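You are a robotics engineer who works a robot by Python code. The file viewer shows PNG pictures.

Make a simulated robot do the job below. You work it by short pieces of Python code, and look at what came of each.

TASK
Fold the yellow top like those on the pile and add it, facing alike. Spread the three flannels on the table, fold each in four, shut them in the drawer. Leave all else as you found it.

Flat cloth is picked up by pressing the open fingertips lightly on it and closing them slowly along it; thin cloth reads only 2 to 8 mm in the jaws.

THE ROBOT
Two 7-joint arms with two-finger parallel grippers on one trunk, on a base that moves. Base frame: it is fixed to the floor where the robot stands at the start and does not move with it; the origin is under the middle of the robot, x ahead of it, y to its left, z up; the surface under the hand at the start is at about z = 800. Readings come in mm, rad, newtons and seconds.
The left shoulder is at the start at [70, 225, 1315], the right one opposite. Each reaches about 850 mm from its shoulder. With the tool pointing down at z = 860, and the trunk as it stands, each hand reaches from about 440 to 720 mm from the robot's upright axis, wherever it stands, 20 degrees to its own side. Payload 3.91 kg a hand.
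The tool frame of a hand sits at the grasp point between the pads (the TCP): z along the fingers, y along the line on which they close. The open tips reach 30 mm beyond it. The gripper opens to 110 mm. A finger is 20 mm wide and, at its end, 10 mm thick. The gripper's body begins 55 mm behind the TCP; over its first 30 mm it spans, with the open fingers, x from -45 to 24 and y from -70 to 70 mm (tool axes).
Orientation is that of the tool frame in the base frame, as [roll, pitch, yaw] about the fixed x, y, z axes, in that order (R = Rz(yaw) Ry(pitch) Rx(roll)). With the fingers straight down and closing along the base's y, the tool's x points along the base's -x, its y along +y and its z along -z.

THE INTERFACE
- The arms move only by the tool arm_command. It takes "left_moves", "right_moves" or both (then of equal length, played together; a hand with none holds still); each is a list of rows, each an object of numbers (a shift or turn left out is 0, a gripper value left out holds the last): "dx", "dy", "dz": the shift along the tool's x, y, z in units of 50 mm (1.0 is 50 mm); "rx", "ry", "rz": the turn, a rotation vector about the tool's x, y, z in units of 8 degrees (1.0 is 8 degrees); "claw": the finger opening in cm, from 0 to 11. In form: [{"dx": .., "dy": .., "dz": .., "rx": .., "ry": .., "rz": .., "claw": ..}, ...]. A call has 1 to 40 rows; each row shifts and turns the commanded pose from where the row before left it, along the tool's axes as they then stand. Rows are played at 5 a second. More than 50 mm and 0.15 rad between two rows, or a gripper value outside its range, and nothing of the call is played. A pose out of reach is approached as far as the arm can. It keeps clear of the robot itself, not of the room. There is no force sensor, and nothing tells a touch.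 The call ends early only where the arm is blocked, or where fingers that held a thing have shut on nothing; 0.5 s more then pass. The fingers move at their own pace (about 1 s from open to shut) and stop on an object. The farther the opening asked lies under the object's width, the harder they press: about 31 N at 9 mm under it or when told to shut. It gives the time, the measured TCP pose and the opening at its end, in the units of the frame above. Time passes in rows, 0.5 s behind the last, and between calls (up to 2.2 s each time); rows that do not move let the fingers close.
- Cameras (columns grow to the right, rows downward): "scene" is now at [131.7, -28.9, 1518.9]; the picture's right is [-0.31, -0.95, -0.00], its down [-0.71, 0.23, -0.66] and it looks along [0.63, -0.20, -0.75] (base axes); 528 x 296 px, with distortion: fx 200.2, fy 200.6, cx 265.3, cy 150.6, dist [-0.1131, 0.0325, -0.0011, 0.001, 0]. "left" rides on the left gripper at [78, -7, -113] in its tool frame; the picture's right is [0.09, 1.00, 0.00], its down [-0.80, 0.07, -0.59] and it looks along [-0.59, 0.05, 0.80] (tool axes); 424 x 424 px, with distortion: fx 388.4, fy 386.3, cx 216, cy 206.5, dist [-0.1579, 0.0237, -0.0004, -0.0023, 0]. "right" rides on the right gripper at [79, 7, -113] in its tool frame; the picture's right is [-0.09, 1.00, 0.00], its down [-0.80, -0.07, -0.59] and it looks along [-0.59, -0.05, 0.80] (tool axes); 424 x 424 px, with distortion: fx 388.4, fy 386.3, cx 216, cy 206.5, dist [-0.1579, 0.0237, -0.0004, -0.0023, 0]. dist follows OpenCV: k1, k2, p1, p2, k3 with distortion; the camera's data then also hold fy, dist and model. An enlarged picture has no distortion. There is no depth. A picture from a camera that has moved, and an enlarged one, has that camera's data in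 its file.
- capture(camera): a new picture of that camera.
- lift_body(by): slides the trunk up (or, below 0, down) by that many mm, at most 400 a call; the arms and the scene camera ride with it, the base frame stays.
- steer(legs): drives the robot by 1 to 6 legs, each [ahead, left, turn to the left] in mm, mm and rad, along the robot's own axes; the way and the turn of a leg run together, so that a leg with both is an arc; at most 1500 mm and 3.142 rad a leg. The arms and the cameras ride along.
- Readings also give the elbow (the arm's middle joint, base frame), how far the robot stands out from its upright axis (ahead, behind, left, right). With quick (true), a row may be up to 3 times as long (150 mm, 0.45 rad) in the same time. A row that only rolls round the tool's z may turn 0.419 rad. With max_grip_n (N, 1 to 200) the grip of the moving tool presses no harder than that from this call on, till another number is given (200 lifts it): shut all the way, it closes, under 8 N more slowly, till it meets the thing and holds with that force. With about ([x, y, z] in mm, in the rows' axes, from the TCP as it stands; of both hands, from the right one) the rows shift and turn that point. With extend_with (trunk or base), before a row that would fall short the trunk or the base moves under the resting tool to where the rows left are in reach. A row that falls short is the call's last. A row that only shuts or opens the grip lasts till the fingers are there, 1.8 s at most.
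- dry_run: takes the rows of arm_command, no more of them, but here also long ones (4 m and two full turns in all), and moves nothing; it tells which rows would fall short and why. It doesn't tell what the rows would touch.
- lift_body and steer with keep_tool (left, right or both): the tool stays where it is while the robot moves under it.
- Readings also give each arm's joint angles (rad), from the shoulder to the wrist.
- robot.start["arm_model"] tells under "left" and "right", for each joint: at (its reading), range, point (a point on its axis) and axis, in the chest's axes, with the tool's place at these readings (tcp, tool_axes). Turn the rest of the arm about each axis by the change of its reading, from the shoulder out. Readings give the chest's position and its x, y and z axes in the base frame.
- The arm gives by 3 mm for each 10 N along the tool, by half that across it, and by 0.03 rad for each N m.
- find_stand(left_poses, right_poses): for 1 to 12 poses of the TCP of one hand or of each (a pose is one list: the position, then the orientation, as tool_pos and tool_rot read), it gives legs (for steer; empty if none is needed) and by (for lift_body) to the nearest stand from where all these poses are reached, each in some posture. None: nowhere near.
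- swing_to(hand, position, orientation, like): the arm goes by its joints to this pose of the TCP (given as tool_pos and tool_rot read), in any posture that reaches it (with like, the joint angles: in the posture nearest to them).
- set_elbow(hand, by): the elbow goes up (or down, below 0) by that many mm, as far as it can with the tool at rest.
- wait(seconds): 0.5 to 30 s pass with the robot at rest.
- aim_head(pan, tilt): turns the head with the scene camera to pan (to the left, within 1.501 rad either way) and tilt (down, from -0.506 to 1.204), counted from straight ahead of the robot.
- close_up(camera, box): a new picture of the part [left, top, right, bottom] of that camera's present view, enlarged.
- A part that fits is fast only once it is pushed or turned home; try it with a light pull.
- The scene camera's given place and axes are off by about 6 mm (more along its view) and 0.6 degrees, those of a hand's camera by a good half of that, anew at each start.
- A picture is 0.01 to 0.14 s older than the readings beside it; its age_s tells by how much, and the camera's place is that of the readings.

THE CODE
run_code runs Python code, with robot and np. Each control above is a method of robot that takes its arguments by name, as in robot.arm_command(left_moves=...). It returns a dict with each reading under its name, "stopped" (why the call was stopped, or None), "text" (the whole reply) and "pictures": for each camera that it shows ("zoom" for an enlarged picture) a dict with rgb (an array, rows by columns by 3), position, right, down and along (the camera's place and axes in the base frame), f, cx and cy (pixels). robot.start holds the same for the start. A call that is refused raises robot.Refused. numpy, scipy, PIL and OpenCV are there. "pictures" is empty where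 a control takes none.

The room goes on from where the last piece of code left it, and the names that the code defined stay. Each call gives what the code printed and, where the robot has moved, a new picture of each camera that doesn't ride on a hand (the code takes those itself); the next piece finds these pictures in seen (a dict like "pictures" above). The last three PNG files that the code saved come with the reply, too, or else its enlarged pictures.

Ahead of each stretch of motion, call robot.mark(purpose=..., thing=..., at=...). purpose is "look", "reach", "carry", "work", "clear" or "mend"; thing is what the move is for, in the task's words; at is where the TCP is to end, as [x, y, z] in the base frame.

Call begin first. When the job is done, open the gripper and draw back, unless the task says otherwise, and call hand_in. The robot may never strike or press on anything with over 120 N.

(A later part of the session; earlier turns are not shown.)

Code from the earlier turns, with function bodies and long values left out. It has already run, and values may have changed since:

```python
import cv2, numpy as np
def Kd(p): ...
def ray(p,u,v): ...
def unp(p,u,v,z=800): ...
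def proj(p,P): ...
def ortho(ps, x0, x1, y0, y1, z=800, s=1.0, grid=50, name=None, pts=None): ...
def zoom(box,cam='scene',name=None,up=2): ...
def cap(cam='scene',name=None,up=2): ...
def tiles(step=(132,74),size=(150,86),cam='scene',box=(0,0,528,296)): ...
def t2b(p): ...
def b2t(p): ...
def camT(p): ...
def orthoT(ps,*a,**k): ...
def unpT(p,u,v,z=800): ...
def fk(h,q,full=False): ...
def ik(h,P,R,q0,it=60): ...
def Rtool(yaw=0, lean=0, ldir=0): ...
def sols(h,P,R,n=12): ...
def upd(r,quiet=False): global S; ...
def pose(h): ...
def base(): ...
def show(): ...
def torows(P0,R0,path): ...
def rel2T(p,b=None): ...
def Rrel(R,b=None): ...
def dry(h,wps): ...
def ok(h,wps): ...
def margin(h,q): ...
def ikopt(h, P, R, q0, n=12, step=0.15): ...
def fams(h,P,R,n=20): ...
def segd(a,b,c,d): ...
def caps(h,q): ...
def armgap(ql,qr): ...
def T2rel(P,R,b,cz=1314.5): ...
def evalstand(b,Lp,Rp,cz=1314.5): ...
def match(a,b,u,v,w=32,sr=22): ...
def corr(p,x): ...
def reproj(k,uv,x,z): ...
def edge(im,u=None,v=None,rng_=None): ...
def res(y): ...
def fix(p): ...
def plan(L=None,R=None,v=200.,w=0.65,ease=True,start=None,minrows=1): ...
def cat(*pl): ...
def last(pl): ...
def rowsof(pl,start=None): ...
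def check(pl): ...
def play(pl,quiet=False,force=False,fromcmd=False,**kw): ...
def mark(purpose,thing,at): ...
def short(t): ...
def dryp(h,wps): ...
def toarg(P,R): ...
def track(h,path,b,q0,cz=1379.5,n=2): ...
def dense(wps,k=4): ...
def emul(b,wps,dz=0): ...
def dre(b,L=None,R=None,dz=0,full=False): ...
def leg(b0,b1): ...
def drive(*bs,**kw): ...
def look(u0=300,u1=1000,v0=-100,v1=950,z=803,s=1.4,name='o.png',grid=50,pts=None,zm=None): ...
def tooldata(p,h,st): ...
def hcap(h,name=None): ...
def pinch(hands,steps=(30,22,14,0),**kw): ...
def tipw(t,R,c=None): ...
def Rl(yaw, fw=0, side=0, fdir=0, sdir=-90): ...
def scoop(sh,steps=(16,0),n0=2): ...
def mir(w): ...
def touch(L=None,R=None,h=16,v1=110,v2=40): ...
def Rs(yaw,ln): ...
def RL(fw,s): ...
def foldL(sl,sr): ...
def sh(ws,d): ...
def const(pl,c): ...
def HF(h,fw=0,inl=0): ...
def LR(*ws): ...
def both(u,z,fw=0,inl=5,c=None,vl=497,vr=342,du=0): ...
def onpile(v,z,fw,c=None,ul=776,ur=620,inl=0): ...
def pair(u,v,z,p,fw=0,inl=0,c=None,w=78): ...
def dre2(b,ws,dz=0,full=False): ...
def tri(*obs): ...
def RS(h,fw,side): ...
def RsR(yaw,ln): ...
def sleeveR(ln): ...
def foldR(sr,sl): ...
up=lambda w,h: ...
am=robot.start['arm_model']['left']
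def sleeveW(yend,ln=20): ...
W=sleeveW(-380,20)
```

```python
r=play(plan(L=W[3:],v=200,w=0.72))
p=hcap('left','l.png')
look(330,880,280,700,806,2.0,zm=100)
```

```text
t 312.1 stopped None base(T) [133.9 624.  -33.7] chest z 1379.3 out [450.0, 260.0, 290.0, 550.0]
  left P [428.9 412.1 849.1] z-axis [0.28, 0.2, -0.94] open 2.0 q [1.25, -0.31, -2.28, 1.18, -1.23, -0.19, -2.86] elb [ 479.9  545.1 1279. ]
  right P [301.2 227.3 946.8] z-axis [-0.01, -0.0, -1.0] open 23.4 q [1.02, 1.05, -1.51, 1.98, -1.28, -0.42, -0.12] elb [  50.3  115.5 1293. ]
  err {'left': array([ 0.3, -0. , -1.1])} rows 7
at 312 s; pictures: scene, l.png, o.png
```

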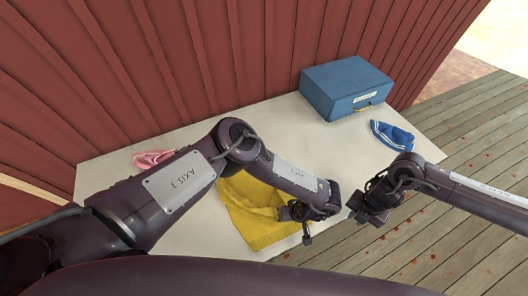

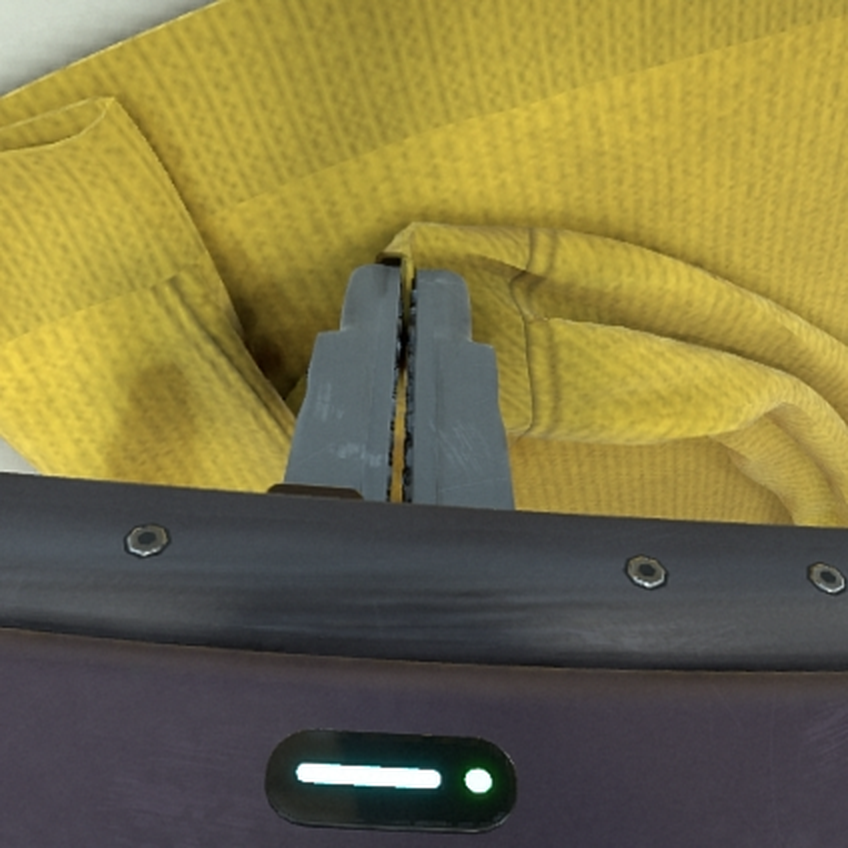

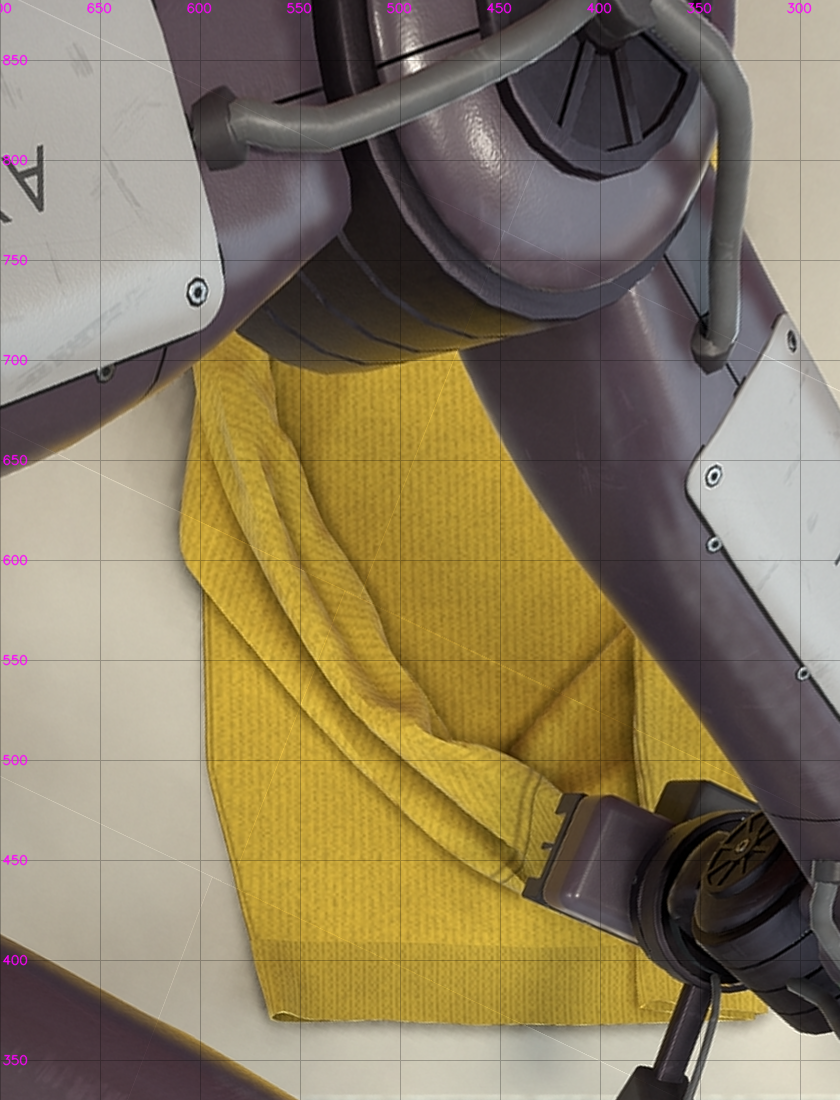

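```python
R0=Rtool(-380,20,35)
d=np.array([np.cos(np.radians(-130)),np.sin(np.radians(-130)),0])
t0=np.array([437,418,820.])
a=const(plan(L=[tipw(t0,R0)],minrows=2,ease=False),20)
b=const(plan(L=[tipw(t0+d*30+[0,0,-1],R0),tipw(t0+d*42+[0,0,12],R0),tipw(t0+d*30+[10,10,70],Rtool(-365,15,35))],v=120,start=last(a)),20)
print(check(cat(a,b))[:300])
Lw,Rw=foldL(28,45)
gl=tipw([742,585,801],Rl(180,10),26);gr=tipw([398,566,799.5],Rl(180),24)
c=plan(L=[tipw([520,500,930],Rtool(-290),22),tipw([690,600,900],Rtool(-205,8),26),up(gl,40)],R=[tipw([310,330,930],Rtool(130),24),tipw([370,500,900],Rtool(165),24),up(gr,40)],start={'left':last(b)['left'],'right':(*pose('right'),23.4)},v=240,w=0.73)
bb=cat(a,b);bb['right']=[(*pose('right'),23.4)]*len(bb['left'])
d_=plan(L=[gl]+Lw,R=[gr]+Rw,start=last(c))
print(len(c['left']),check(cat(bb,c))[:400]);print(check(cat(bb,c,d_))[:400])
```

```text
left hand would fall short: row 4 (row 4: the arm would meet the robot's body; short by 19.0 mm and 0.0 rad; another posture of the arm reaches the last pose; with extend_with the robot looks for a place from which the rows are in reach)
24 left hand would fall short: row 4 (row 4: the arm would meet the robot's body; short by 19.0 mm and 0.0 rad; another posture of the arm reaches the last pose; with extend_with the robot looks for a place from which the rows are in reach)
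left hand would fall short: row 2 (row 2: the arm would meet the robot's body; short by 19.0 mm and 0.0 rad; another posture of the arm reaches the last pose; with extend_with the robot looks for a place from which the rows are in reach)
at 312 s; pictures: scene
```

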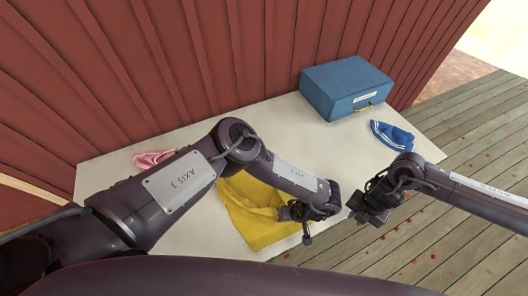

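```python
b=const(plan(L=[tipw(t0+d*30+[0,0,-1],Rtool(-376,8,35)),tipw(t0+d*40+[0,0,12],Rtool(-372,2,35)),tipw(t0+d*20+[10,10,65],Rtool(-355,0,35))],v=120,start=last(a)),20)
print(check(cat(a,b))[:300])
c=plan(L=[tipw([520,500,930],Rtool(-290),22),tipw([690,600,900],Rtool(-205,8),26),up(gl,40)],R=[tipw([310,330,930],Rtool(130),24),tipw([370,500,900],Rtool(165),24),up(gr,40)],start={'left':last(b)['left'],'right':(*pose('right'),23.4)},v=240,w=0.73)
bb=cat(a,b);bb['right']=[(*pose('right'),23.4)]*len(bb['left'])
d_=plan(L=[gl]+Lw,R=[gr]+Rw,start=last(c))
print(len(c['left']),check(cat(bb,c))[:400]);print(check(cat(bb,c,d_))[:400])
```

```text
every row is in reach
23 every row is in reach
every row is in reach
at 312 s; pictures: scene
```

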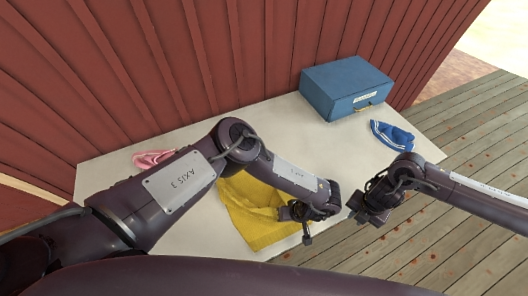

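```python
mark('clear','left cuff of the yellow top',last(b)['left'][0])
r=play(cat(a,b),quiet=True)
mark('reach','left side of the yellow top',up(gl,40)[0])
c=plan(L=[tipw([520,500,930],Rtool(-290),22),tipw([690,600,905],Rtool(-205,8),26),up(gl,55)],R=[tipw([310,330,930],Rtool(130),24),tipw([370,500,900],Rtool(165),24),up(gr,45)],v=240,w=0.73)
r=play(c)
pl_=hcap('left');pr_=hcap('right')
orthoT(pl_,600,860,470,700,z=806,s=3.5,name='l.png',grid=20)
orthoT(pr_,330,520,460,680,z=803,s=3.5,name='r.png',grid=20)
_=look(330,880,280,700,806,2.0,zm=100)
```

```text
t 320.4 stopped None base(T) [133.9 624.  -33.7] chest z 1380.6 out [590.0, 260.0, 490.0, 290.0]
  left P [737.6 584.9 883.6] z-axis [0.17, -0.0, -0.99] open 25.7 q [1.13, 0.77, -1.68, 1.3, -1.0, -0.34, -0.51] elb [ 598.4  825.2 1281. ]
  right P [398.6 566.3 873.5] z-axis [-0.01, -0.0, -1.0] open 23.4 q [1.14, -0.16, -2.04, 1.5, -1.15, -0.4, -0.48] elb [ 324.6  311.2 1250.1]
  err {'left': array([ 0.8, -0.1, -1.9]), 'right': array([ 0.6,  0.3, -1. ])} rows 23
at 320 s; pictures: scene, l.png, r.png, o.png
```

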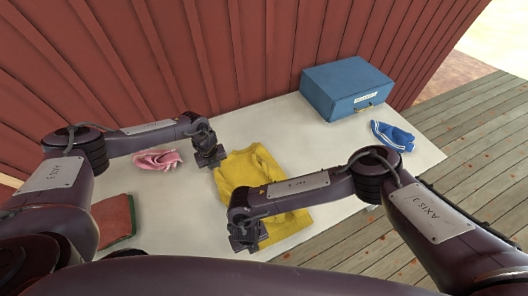

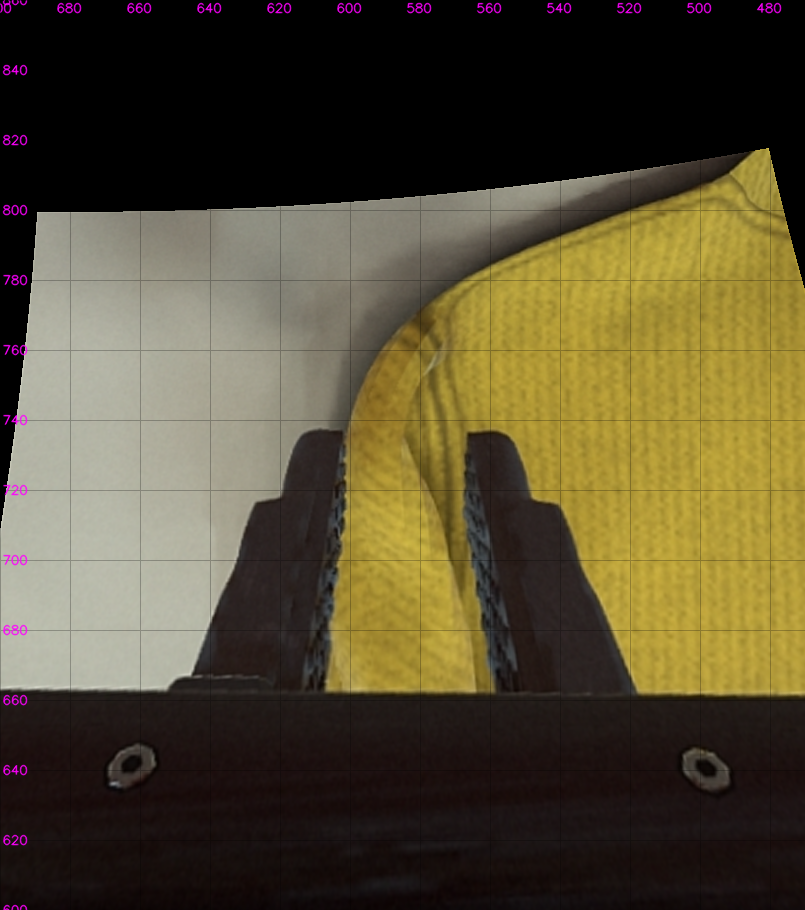

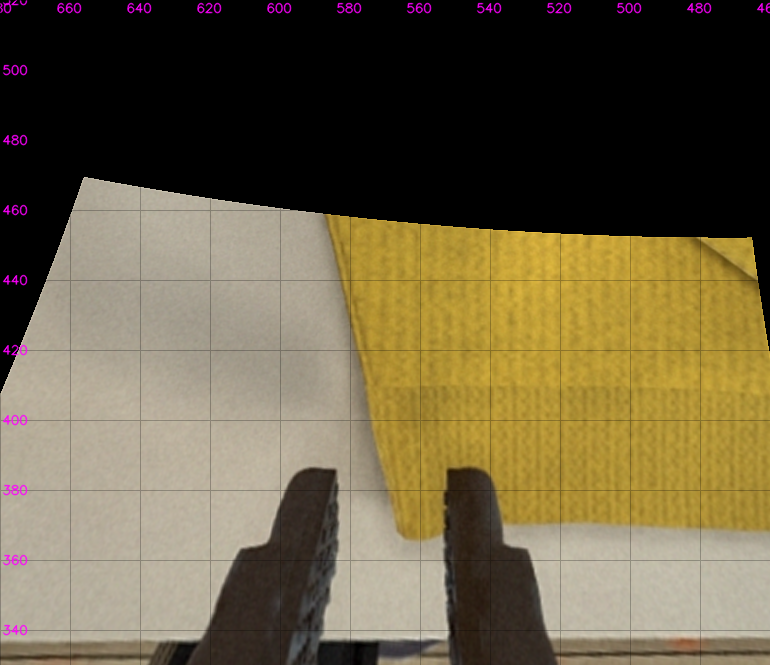

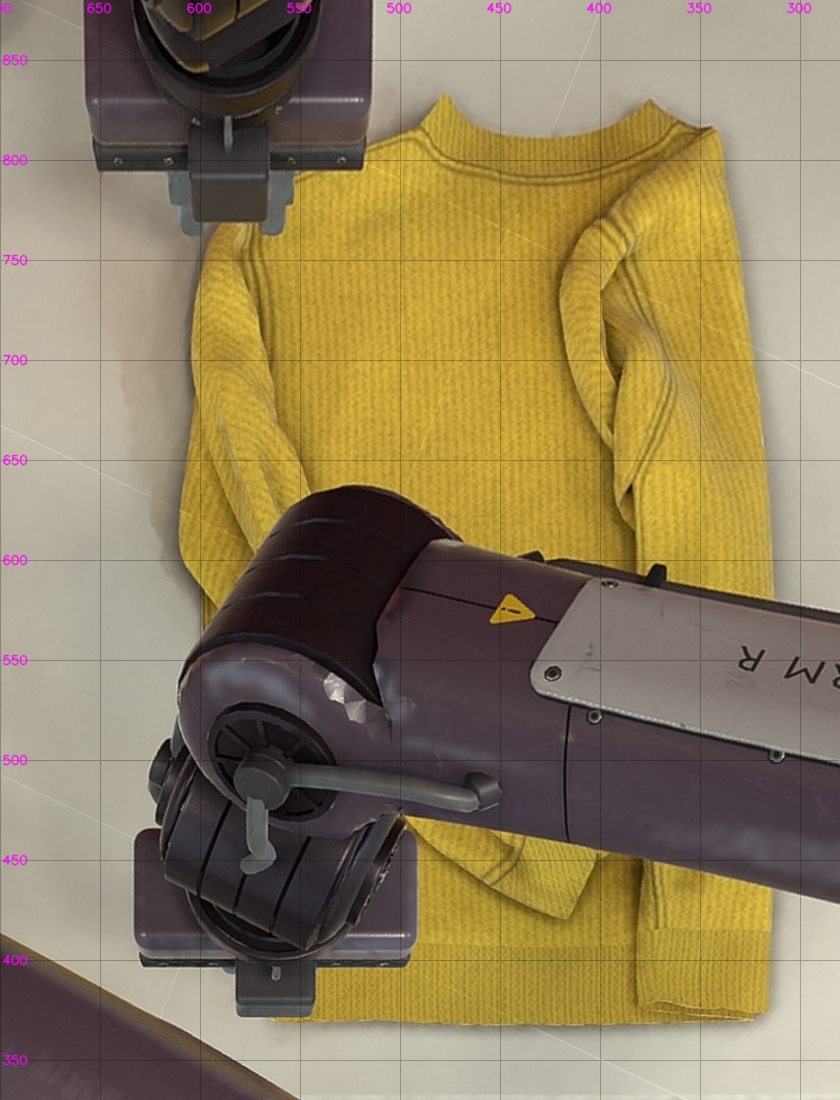

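```python
gl=tipw([736,589.5,800.5],Rl(180,10),30);gr=tipw([396,564.5,799.5],Rl(180),24)
mark('reach','left side of the yellow top',gl[0])
r=touch(L=gl,R=gr,h=20)
if r: scoop({'left':[0,-8,0],'right':[0,-8,0]})
pl_=hcap('left','l.png');pr_=hcap('right','r.png')
```

```text
t 321.8 stopped None base(T) [133.9 624.  -33.7] chest z 1381.0 out [580.0, 260.0, 470.0, 290.0]
  left P [731.  589.3 833.2] z-axis [0.18, -0.0, -0.98] open 29.6 q [1.04, 0.7, -1.71, 1.18, -0.87, -0.34, -0.56] elb [ 591.2  811.3 1257. ]
  right P [395.4 564.7 832.1] z-axis [0.01, -0.0, -1.0] open 23.8 q [1.07, -0.17, -2.12, 1.4, -1.04, -0.42, -0.57] elb [ 317.6  319.9 1231.1]
  err {'left': array([ 0.2, -0.2,  3.2]), 'right': array([-0.6,  0.2,  2.6])} rows 5
t 322.9 stopped None base(T) [133.9 623.9 -33.7] chest z 1380.7 out [590.0, 260.0, 470.0, 290.0]
  left P [731.2 578.8 833.3] z-axis [0.18, -0.0, -0.98] open 5.1 q [1.04, 0.67, -1.7, 1.16, -0.88, -0.34, -0.56] elb [ 591.   803.1 1255. ]
  right P [395.6 556.  832.1] z-axis [0.01, -0.01, -1.0] open 3.5 q [1.08, -0.15, -2.12, 1.41, -1.04, -0.42, -0.58] elb [ 316.7  314.6 1233. ]
at 323 s; pictures: scene, l.png, r.png
```

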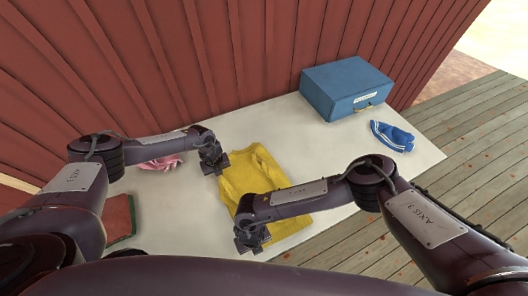

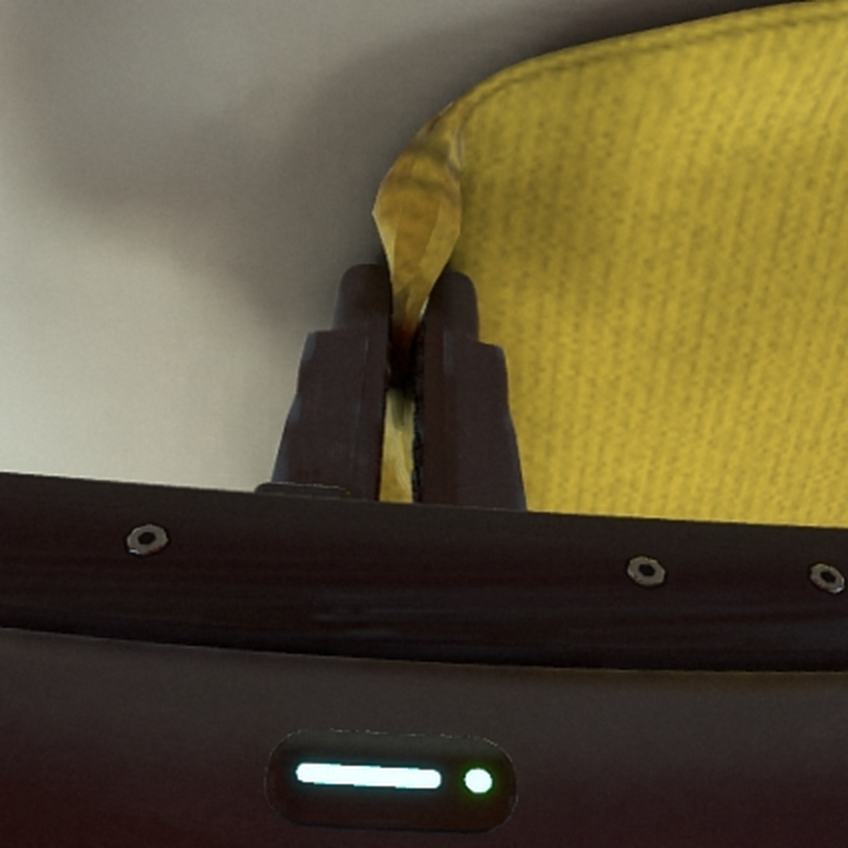

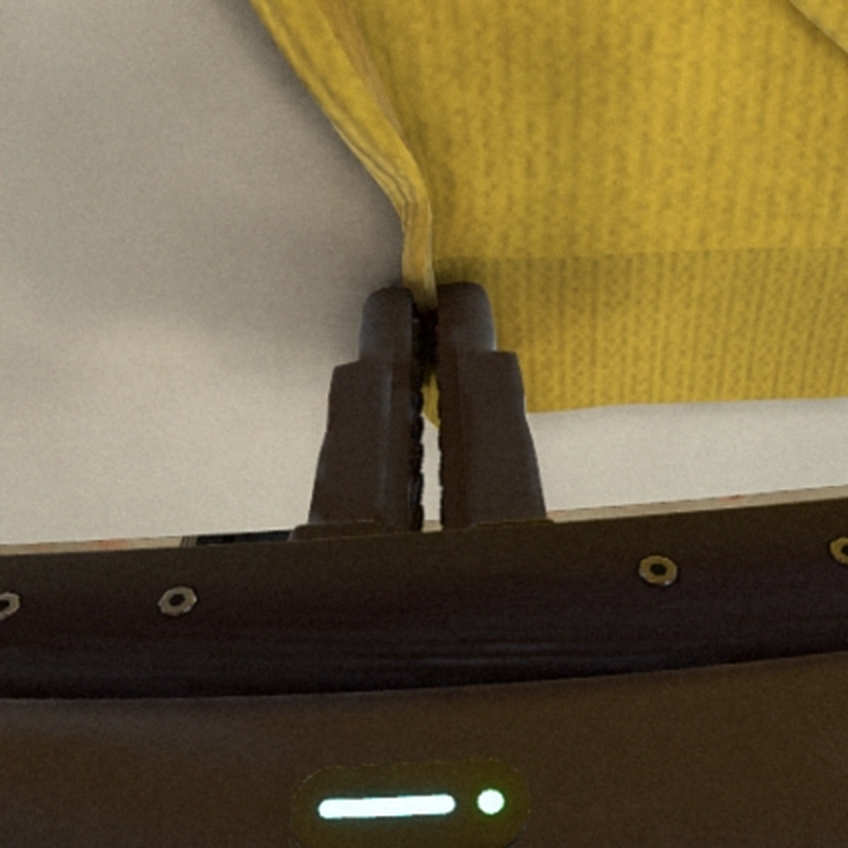

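```python
sl,sr=28,45
Lw=[tipw([738,564,848],RL(13,sl*.25)),tipw([739,502,876],RL(20,sl*.6)),tipw([739,466,850],RL(24,sl*.9)),tipw([738,460,826],RL(25,sl))]
Rw=[tipw([395,547,838],RL(0,sr*.3)),tipw([394,502,860],RL(0,sr*.65)),tipw([394,476,838],RL(0,sr*.93)),tipw([395,472,818],RL(0,sr))]
mark('work','left side of the yellow top',Lw[-1][0])
r=play(plan(L=Lw,R=Rw,v=120))
pl_=hcap('left');pr_=hcap('right','r.png')
_=look(330,880,280,700,808,2.0,zm=100)
```

```text
t 326.3 stopped None base(T) [133.9 624.  -33.7] chest z 1380.3 out [670.0, 260.0, 290.0, 420.0]
  left P [725.9 446.7 844.8] z-axis [0.42, 0.43, -0.8] open 3.1 q [0.97, -0.2, -1.19, 0.06, -0.67, -1.08, -1.31] elb [ 480.6  579.  1223. ]
  right P [394.6 451.  835.6] z-axis [0.0, 0.71, -0.7] open 2.3 q [1.06, 0.44, -2.07, 1.4, -0.51, 0.41, -1.21] elb [ 206.8  176.7 1237. ]
  err {'left': array([ 0.5, -0.6, -5.2]), 'right': array([-0.4,  0.3, -3.6])} rows 10
at 326 s; pictures: scene, r.png, o.png
```

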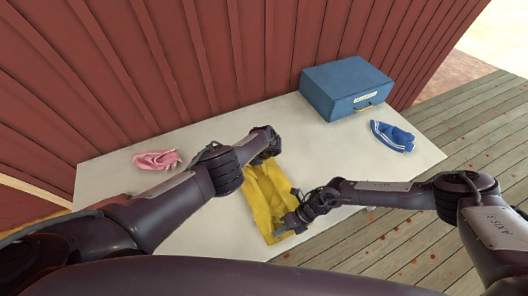

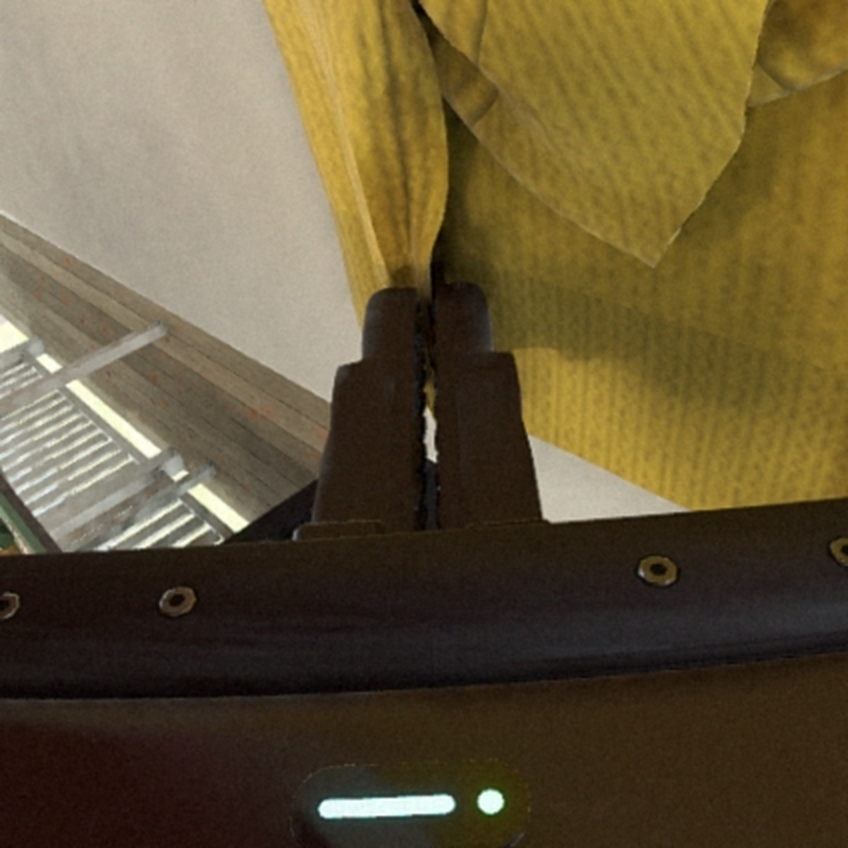

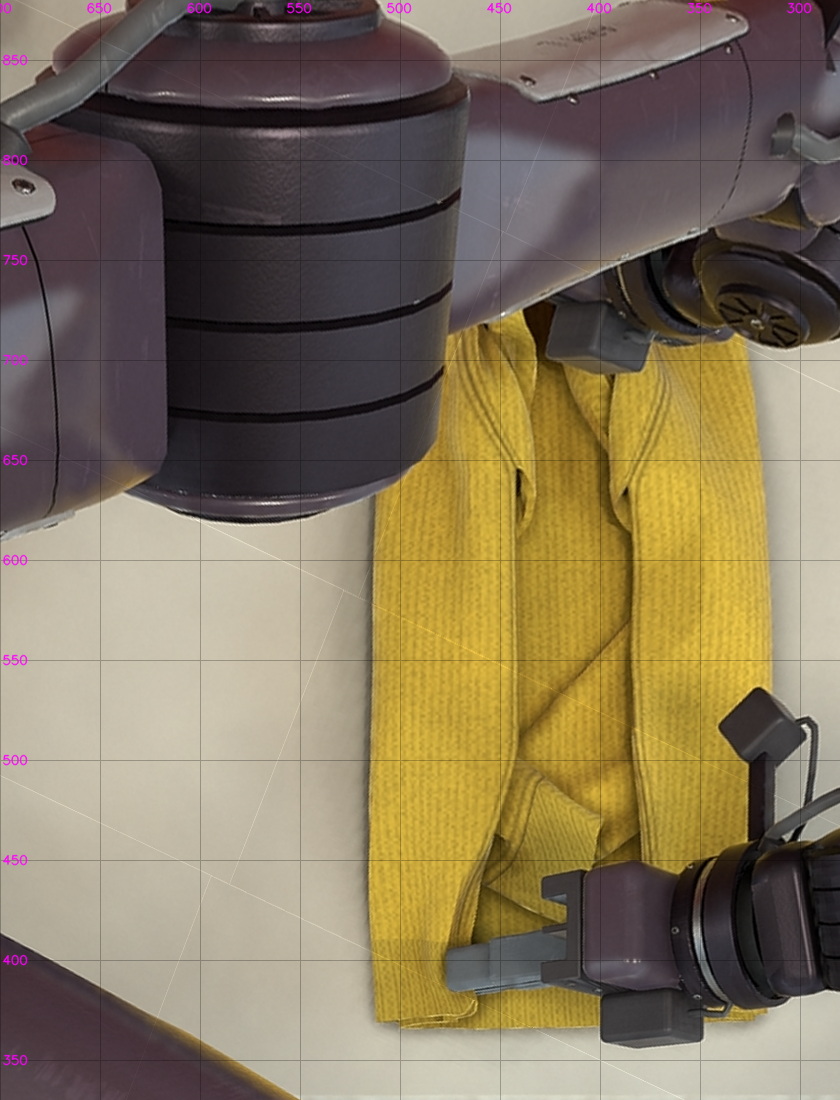

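```python
tl=pose('left')[0]+30*pose('left')[1][:,2];tr=pose('right')[0]+30*pose('right')[1][:,2];print(tl,tr)
a=const(plan(L=[tipw(tl+[0,0,2],RL(25,28))],R=[tipw(tr+[0,0,3],RL(0,45))],minrows=2,ease=False),20)
b=const(plan(L=[tipw([733,432,825],RL(28,22)),tipw([726,422,845],RL(27,16)),tipw([715,440,910],RL(22,8))],
             R=[tipw([395,444,820],RL(0,45)),tipw([395,430,838],RL(0,40)),tipw([400,400,900],RL(0,22))],v=130,start=last(a)),20)
print(check(cat(a,b))[:300])
```

```text
[738.5 459.5 820.8] [394.7 472.3 814.5]
every row is in reach
at 326 s; pictures: scene
```

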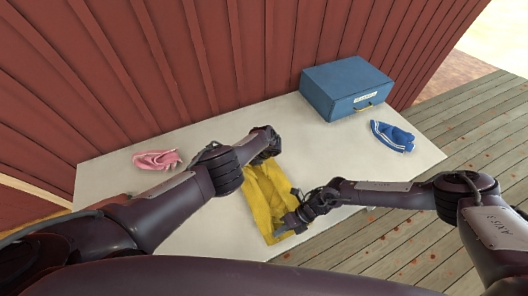

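```python
B1=np.array([196,424,0.])
hv=both(790,890,0,5,36,vl=505,vr=345)
eL=emul(B1,[hv[0]],0)[0];eR=emul(B1,[hv[1]],0)[0];print(eL[0],eR[0])
b=plan(L=[tipw([733,432,825],RL(28,22),20),tipw([726,422,845],RL(27,16),20),tipw([710,410,900],Rl(195,18,8,0,90),24),(eL[0],eL[1],36)],
       R=[tipw([395,444,820],RL(0,45),20),tipw([395,430,838],RL(0,40),20),tipw([430,350,905],Rl(150,0,20,0,90),24),(eR[0],eR[1],36)],v=170,w=0.73,start=last(a))
print(len(b['left']),check(cat(a,b))[:300])
mark('clear','left side of the yellow top',eL[0])
r=play(cat(a,b))
_=look(330,880,280,700,808,2.0,zm=100)
```

```text
[674.5 364.  919.9] [582.9 226.6 919.9]
19 every row is in reach
t 331.7 stopped None base(T) [133.9 624.  -33.7] chest z 1378.9 out [650.0, 260.0, 280.0, 320.0]
  left P [673.5 366.9 921.7] z-axis [-0.05, -0.08, -1.0] open 35.1 q [0.8, 0.01, -0.34, 0.68, -1.19, -1.21, -0.17] elb [ 507.5  647.5 1184. ]
  right P [582.7 226.8 920.2] z-axis [0.05, 0.08, -1.0] open 35.5 q [1.27, 0.13, -1.73, 0.7, -1.16, 0.03, 0.58] elb [ 296.8  228.3 1287. ]
  err {'left': array([-1. ,  2.9,  1.8]), 'right': array([-0.1,  0.2,  0.3])} rows 21
at 332 s; pictures: scene, o.png
```

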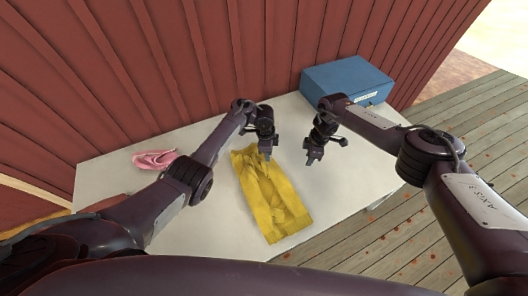

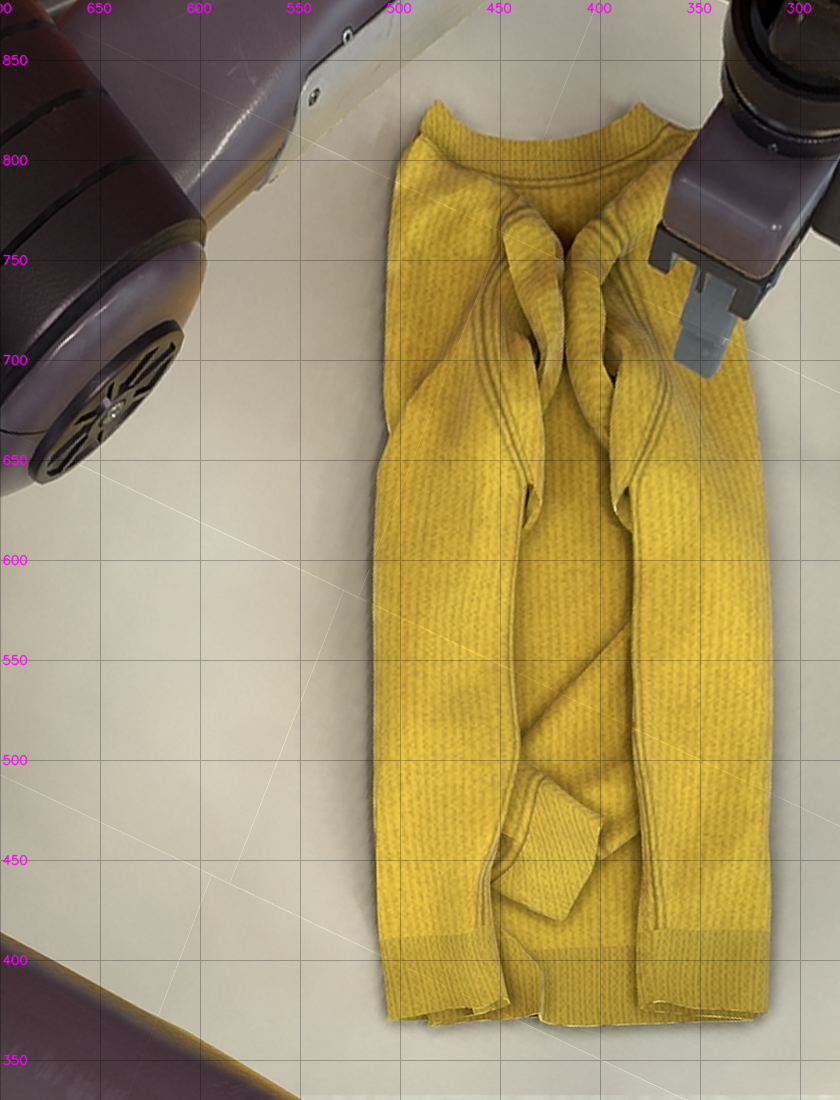

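```python
mark('reach','shoulders of the yellow top',hv[0][0])
r=drive([194,420,0])
pl_=hcap('left');pr_=hcap('right')
orthoT(pl_,700,880,400,580,z=808,s=4,name='l.png',grid=20)
orthoT(pr_,700,880,270,450,z=808,s=4,name='r.png',grid=20)
_=look(330,880,280,560,808,2.0,zm=100)
```

```text
t 333.9 stopped None base(T) [198.3 430.7   1. ] chest z 1378.9 out [650.0, 260.0, 290.0, 320.0]
  left P [788.  515.3 922. ] z-axis [0.0, -0.09, -1.0] open 35.1 q [0.8, 0.01, -0.34, 0.69, -1.19, -1.21, -0.17] elb [ 493.3  651.5 1184. ]
  right P [793.1 348.1 921.3] z-axis [0.0, 0.09, -1.0] open 35.5 q [1.27, 0.13, -1.72, 0.7, -1.16, 0.02, 0.58] elb [ 557.9  186.5 1287. ]
  took 2.2 [[118.32, -180.38, 0.59]]
at 334 s; pictures: scene, l.png, r.png, o.png
```

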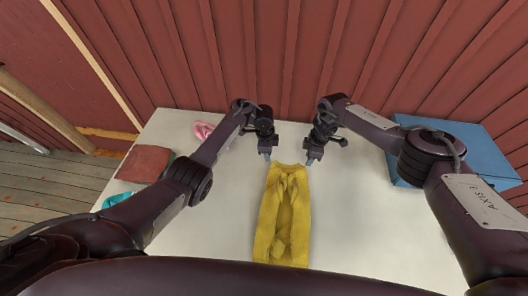

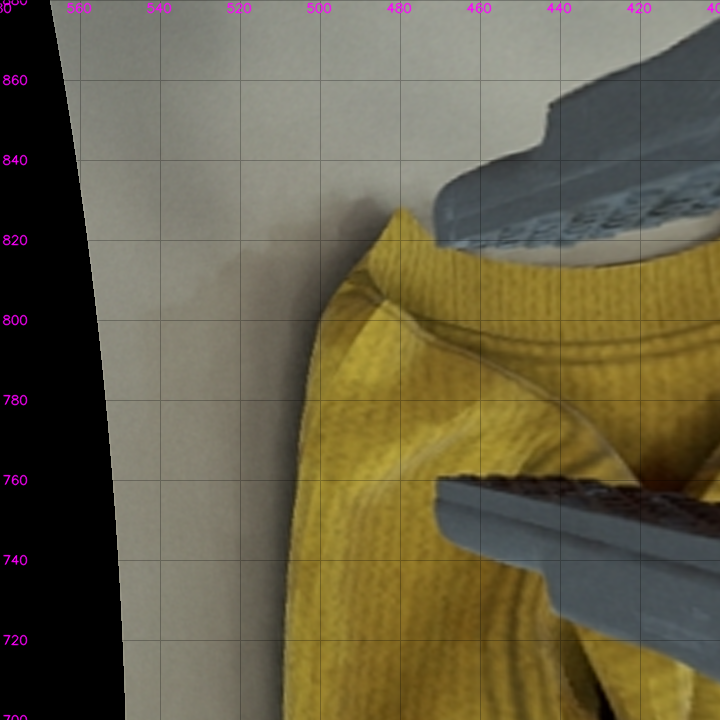

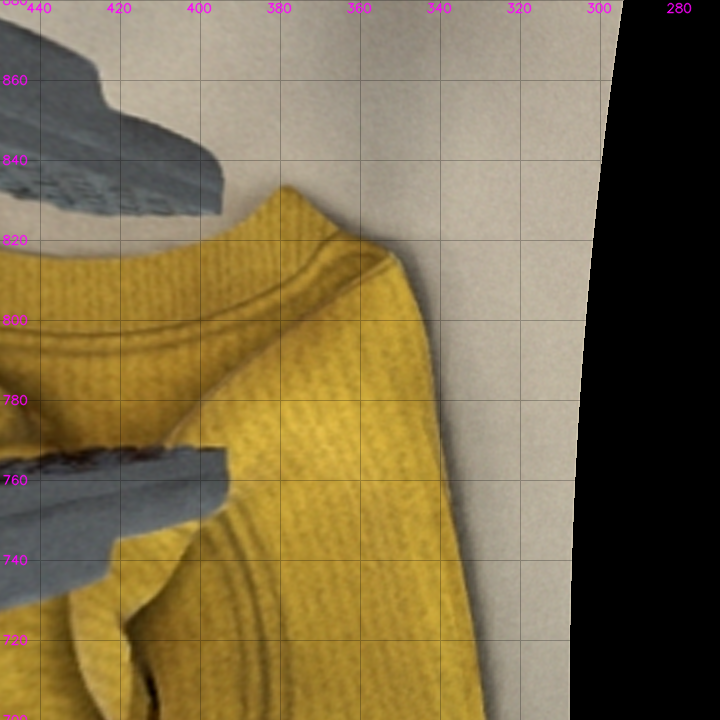

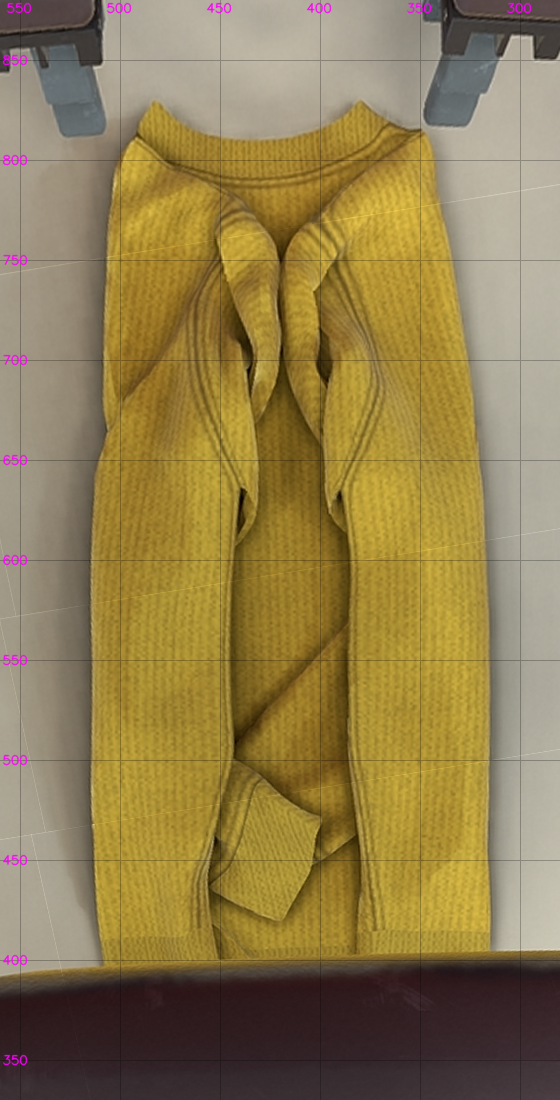

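```python
g=both(802,799.8,-2,3,40,vl=491,vr=356,du=-2)
print(dre2(base(),[(up(g[0],30),up(g[1],30)),g],dz=-35))
mark('reach','shoulders of the yellow top',g[0][0])
upd(robot.lift_body(by=-35),True)
r=touch(L=g[0],R=g[1],h=20)
if r: scoop({'left':[-14,0,0],'right':[-14,0,0]},steps=(31,22,13,0))
pl_=hcap('left','l.png');pr_=hcap('right','r.png')
```

```text
ok (of 2)
NOT PLAYED: right hand would fall short: row 6 (row 6: joint 3 at its end (1 is at the shoulder); short by 7.0 mm and 0.0 rad; another posture of the arm reaches the last pose; with extend_with the robot looks for a place from which the rows are in reach)
at 335 s; pictures: scene, l.png, r.png
```

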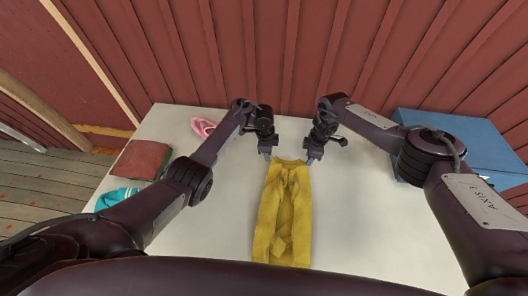

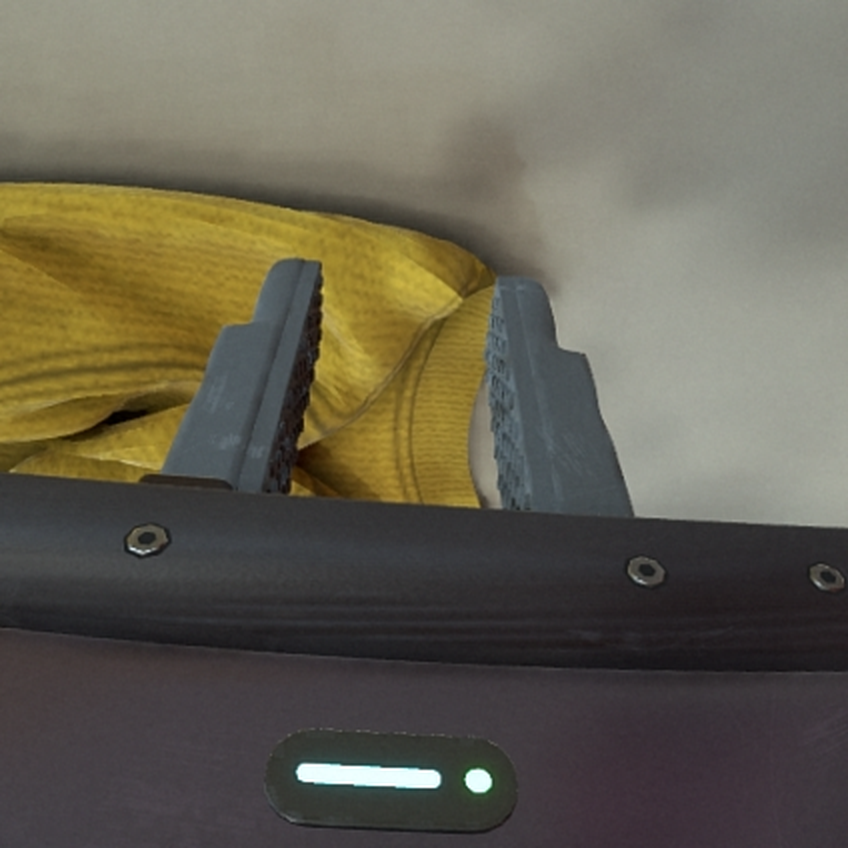

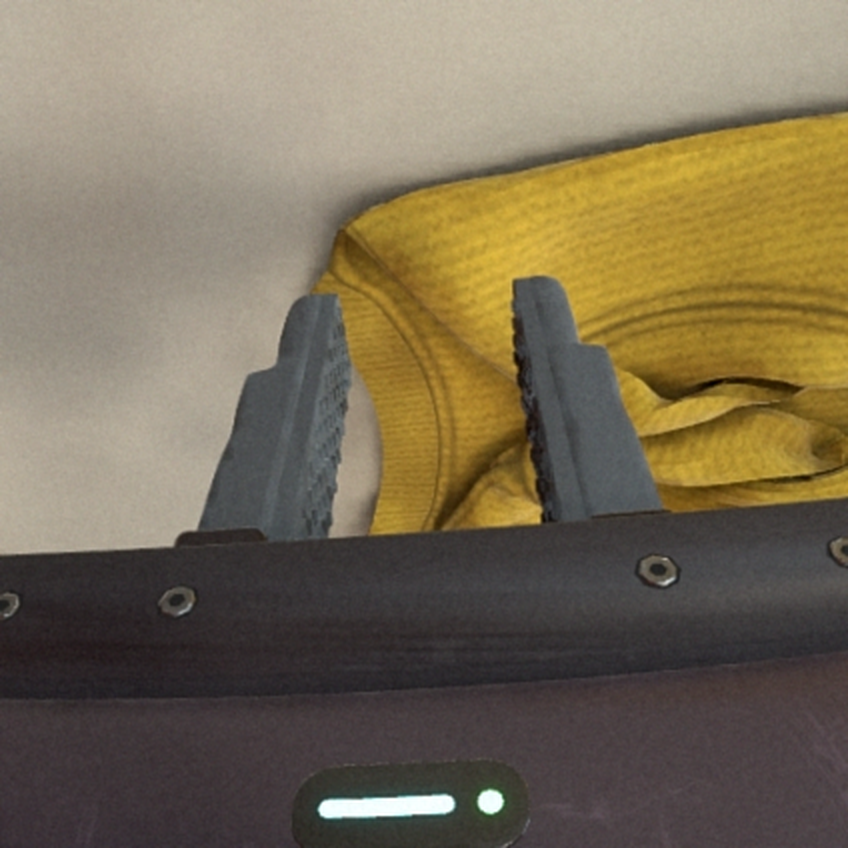

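```python
show()
def tplan(L=None,R=None,h=16,v1=110,v2=40):
    a=plan(L=[up(L,h)] if L is not None else None,R=[up(R,h)] if R is not None else None,v=v1,ease=False)
    b=plan(L=[L] if L is not None else None,R=[R] if R is not None else None,v=v2,ease=False,start=last(a))
    return cat(a,b)
for fw,inl in[(-2,6),(-2,10),(0,3),(0,6),(-1,6),(2,5)]:
    g=both(802,799.8,fw,inl,40,vl=491,vr=356,du=-2)
    print(fw,inl,check(tplan(*g,h=20))[:140])
```

```text
t 335.0 stopped None base(T) [198.5 430.4   1. ] chest z 1343.6 out [650.0, 260.0, 280.0, 320.0]
  left P [788.5 514.  887.2] z-axis [0.0, -0.09, -1.0] open 35.1 q [0.8, 0.0, -0.33, 0.69, -1.19, -1.22, -0.17] elb [ 492.5  650.3 1149. ]
  right P [793.7 347.1 886.9] z-axis [-0.0, 0.09, -1.0] open 35.5 q [1.27, 0.13, -1.72, 0.7, -1.17, 0.02, 0.58] elb [ 558.1  185.5 1252. ]
-2 6 every row is in reach
-2 10 every row is in reach
0 3 every row is in reach
0 6 every row is in reach
-1 6 every row is in reach
2 5 every row is in reach
at 335 s; pictures: scene
```

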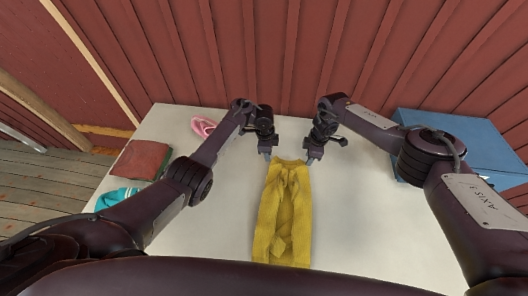

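```python
g=both(802,800.2,-1.5,6,40,vl=491,vr=356,du=-2)
r=touch(L=g[0],R=g[1],h=20)
if r: scoop({'left':[-14,0,0],'right':[-14,0,0]},steps=(31,22,13,0))
pl_=hcap('left','l.png');pr_=hcap('right','r.png')
```

```text
t 336.6 stopped None base(T) [198.5 430.4   1. ] chest z 1344.0 out [670.0, 260.0, 290.0, 290.0]
  left P [803.  494.5 833.4] z-axis [-0.02, -0.1, -0.99] open 40.2 q [0.93, -0.11, -0.36, 0.26, -0.71, -1.06, -0.64] elb [ 514.4  616.2 1181. ]
  right P [807.4 353.5 833.7] z-axis [-0.02, 0.1, -0.99] open 40.2 q [1.19, -0.18, -2.44, 0.23, -0.83, 0.68, 0.86] elb [ 536.6  274.  1219.9]
  err {'left': array([2.2, 0.3, 3.4]), 'right': array([2.6, 0.7, 3.7])} rows 5
t 337.8 stopped None base(T) [198.5 430.4   1. ] chest z 1343.9 out [650.0, 260.0, 280.0, 290.0]
  left P [788.8 494.  834.1] z-axis [-0.02, -0.1, -0.99] open 3.5 q [0.84, -0.06, -0.4, 0.45, -0.85, -1.09, -0.48] elb [ 499.2  629.2 1157. ]
  right P [793.7 353.3 834.1] z-axis [-0.02, 0.1, -0.99] open 4.7 q [1.26, -0.06, -2.24, 0.48, -0.89, 0.46, 0.82] elb [ 551.2  240.3 1240. ]
at 338 s; pictures: scene, l.png, r.png
```

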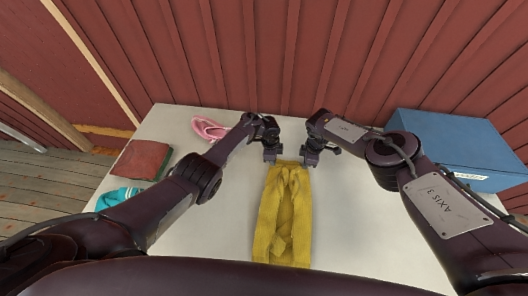

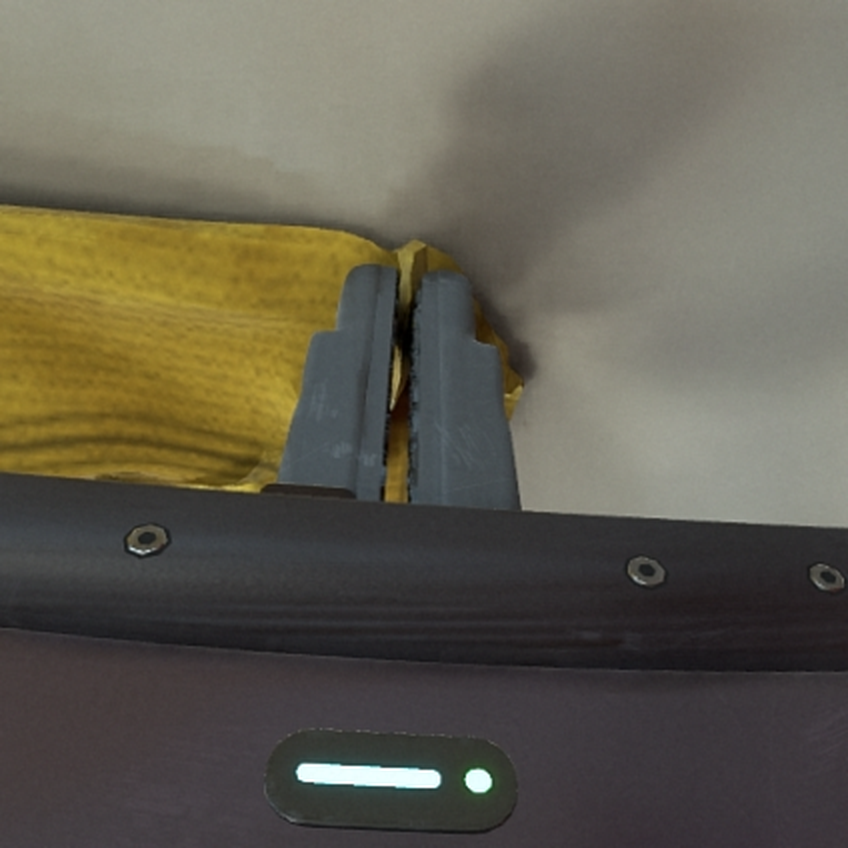

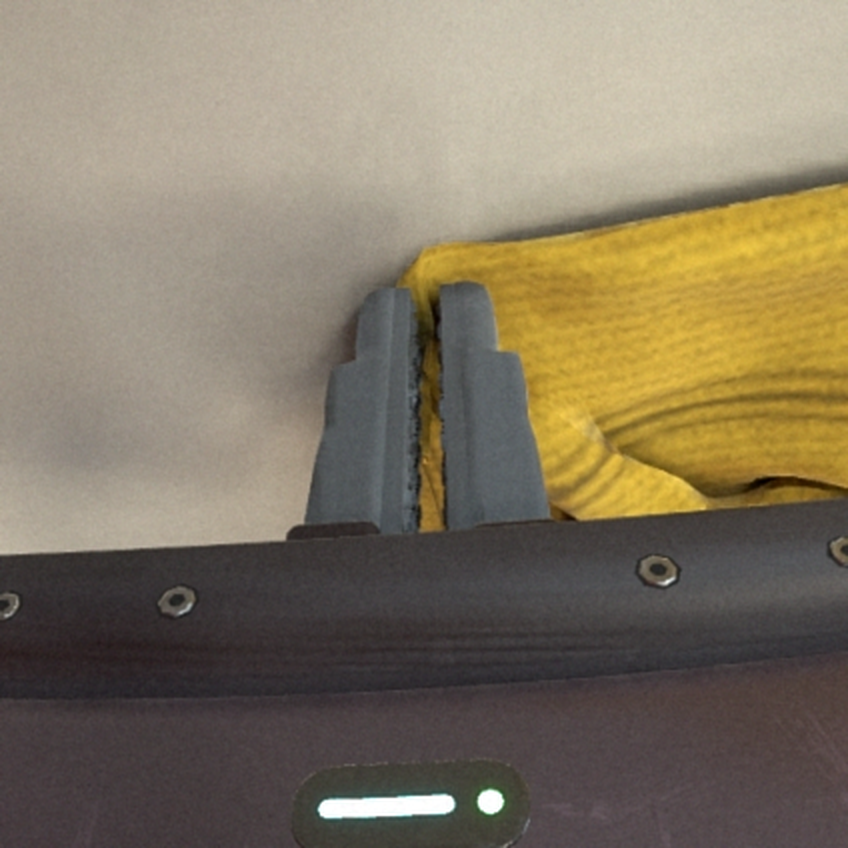

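```python
def bw(u,z,fw,cv,inl=6,c=None,hw=68.5,du=-2): return both(u,z,fw,inl,c,vl=cv+hw,vr=cv-hw,du=du)
W=[bw(772,862,0,423),bw(705,932,4,421),bw(600,968,12,418)]
fin=[bw(402,905,32,414),bw(402,835,50,414)]
print(dre2([8,430,1],[bw(410,968,12,415)]+fin))
mark('work','collar end of the yellow top',fin[-1][0][0])
r=play(plan(**LR(*W),v=170))
pl_=hcap('left','l.png');pr_=hcap('right','r.png')
zoom([215,130,365,270],name='z.png')
```

```text
r18 joint 3 at its end/21.0 (of 18)
t 341.6 stopped None base(T) [198.5 430.4   1. ] chest z 1343.4 out [440.0, 260.0, 440.0, 460.0]
  left P [590.9 490.5 993.6] z-axis [0.2, -0.11, -0.97] open 3.1 q [1.31, 0.58, -1.62, 2.04, -1.35, -0.46, 1.39] elb [ 513.8  804.5 1277. ]
  right P [594.2 345.1 992.4] z-axis [0.2, 0.1, -0.97] open 2.0 q [1.62, 0.62, -1.96, 2.11, -1.1, -0.34, 1.45] elb [ 530.    48.3 1349. ]
  err {'left': array([-0.8,  1. , -3.6]), 'right': array([-1.5, -1.3, -4.8])} rows 10
at 342 s; pictures: scene, l.png, r.png, z.png
```

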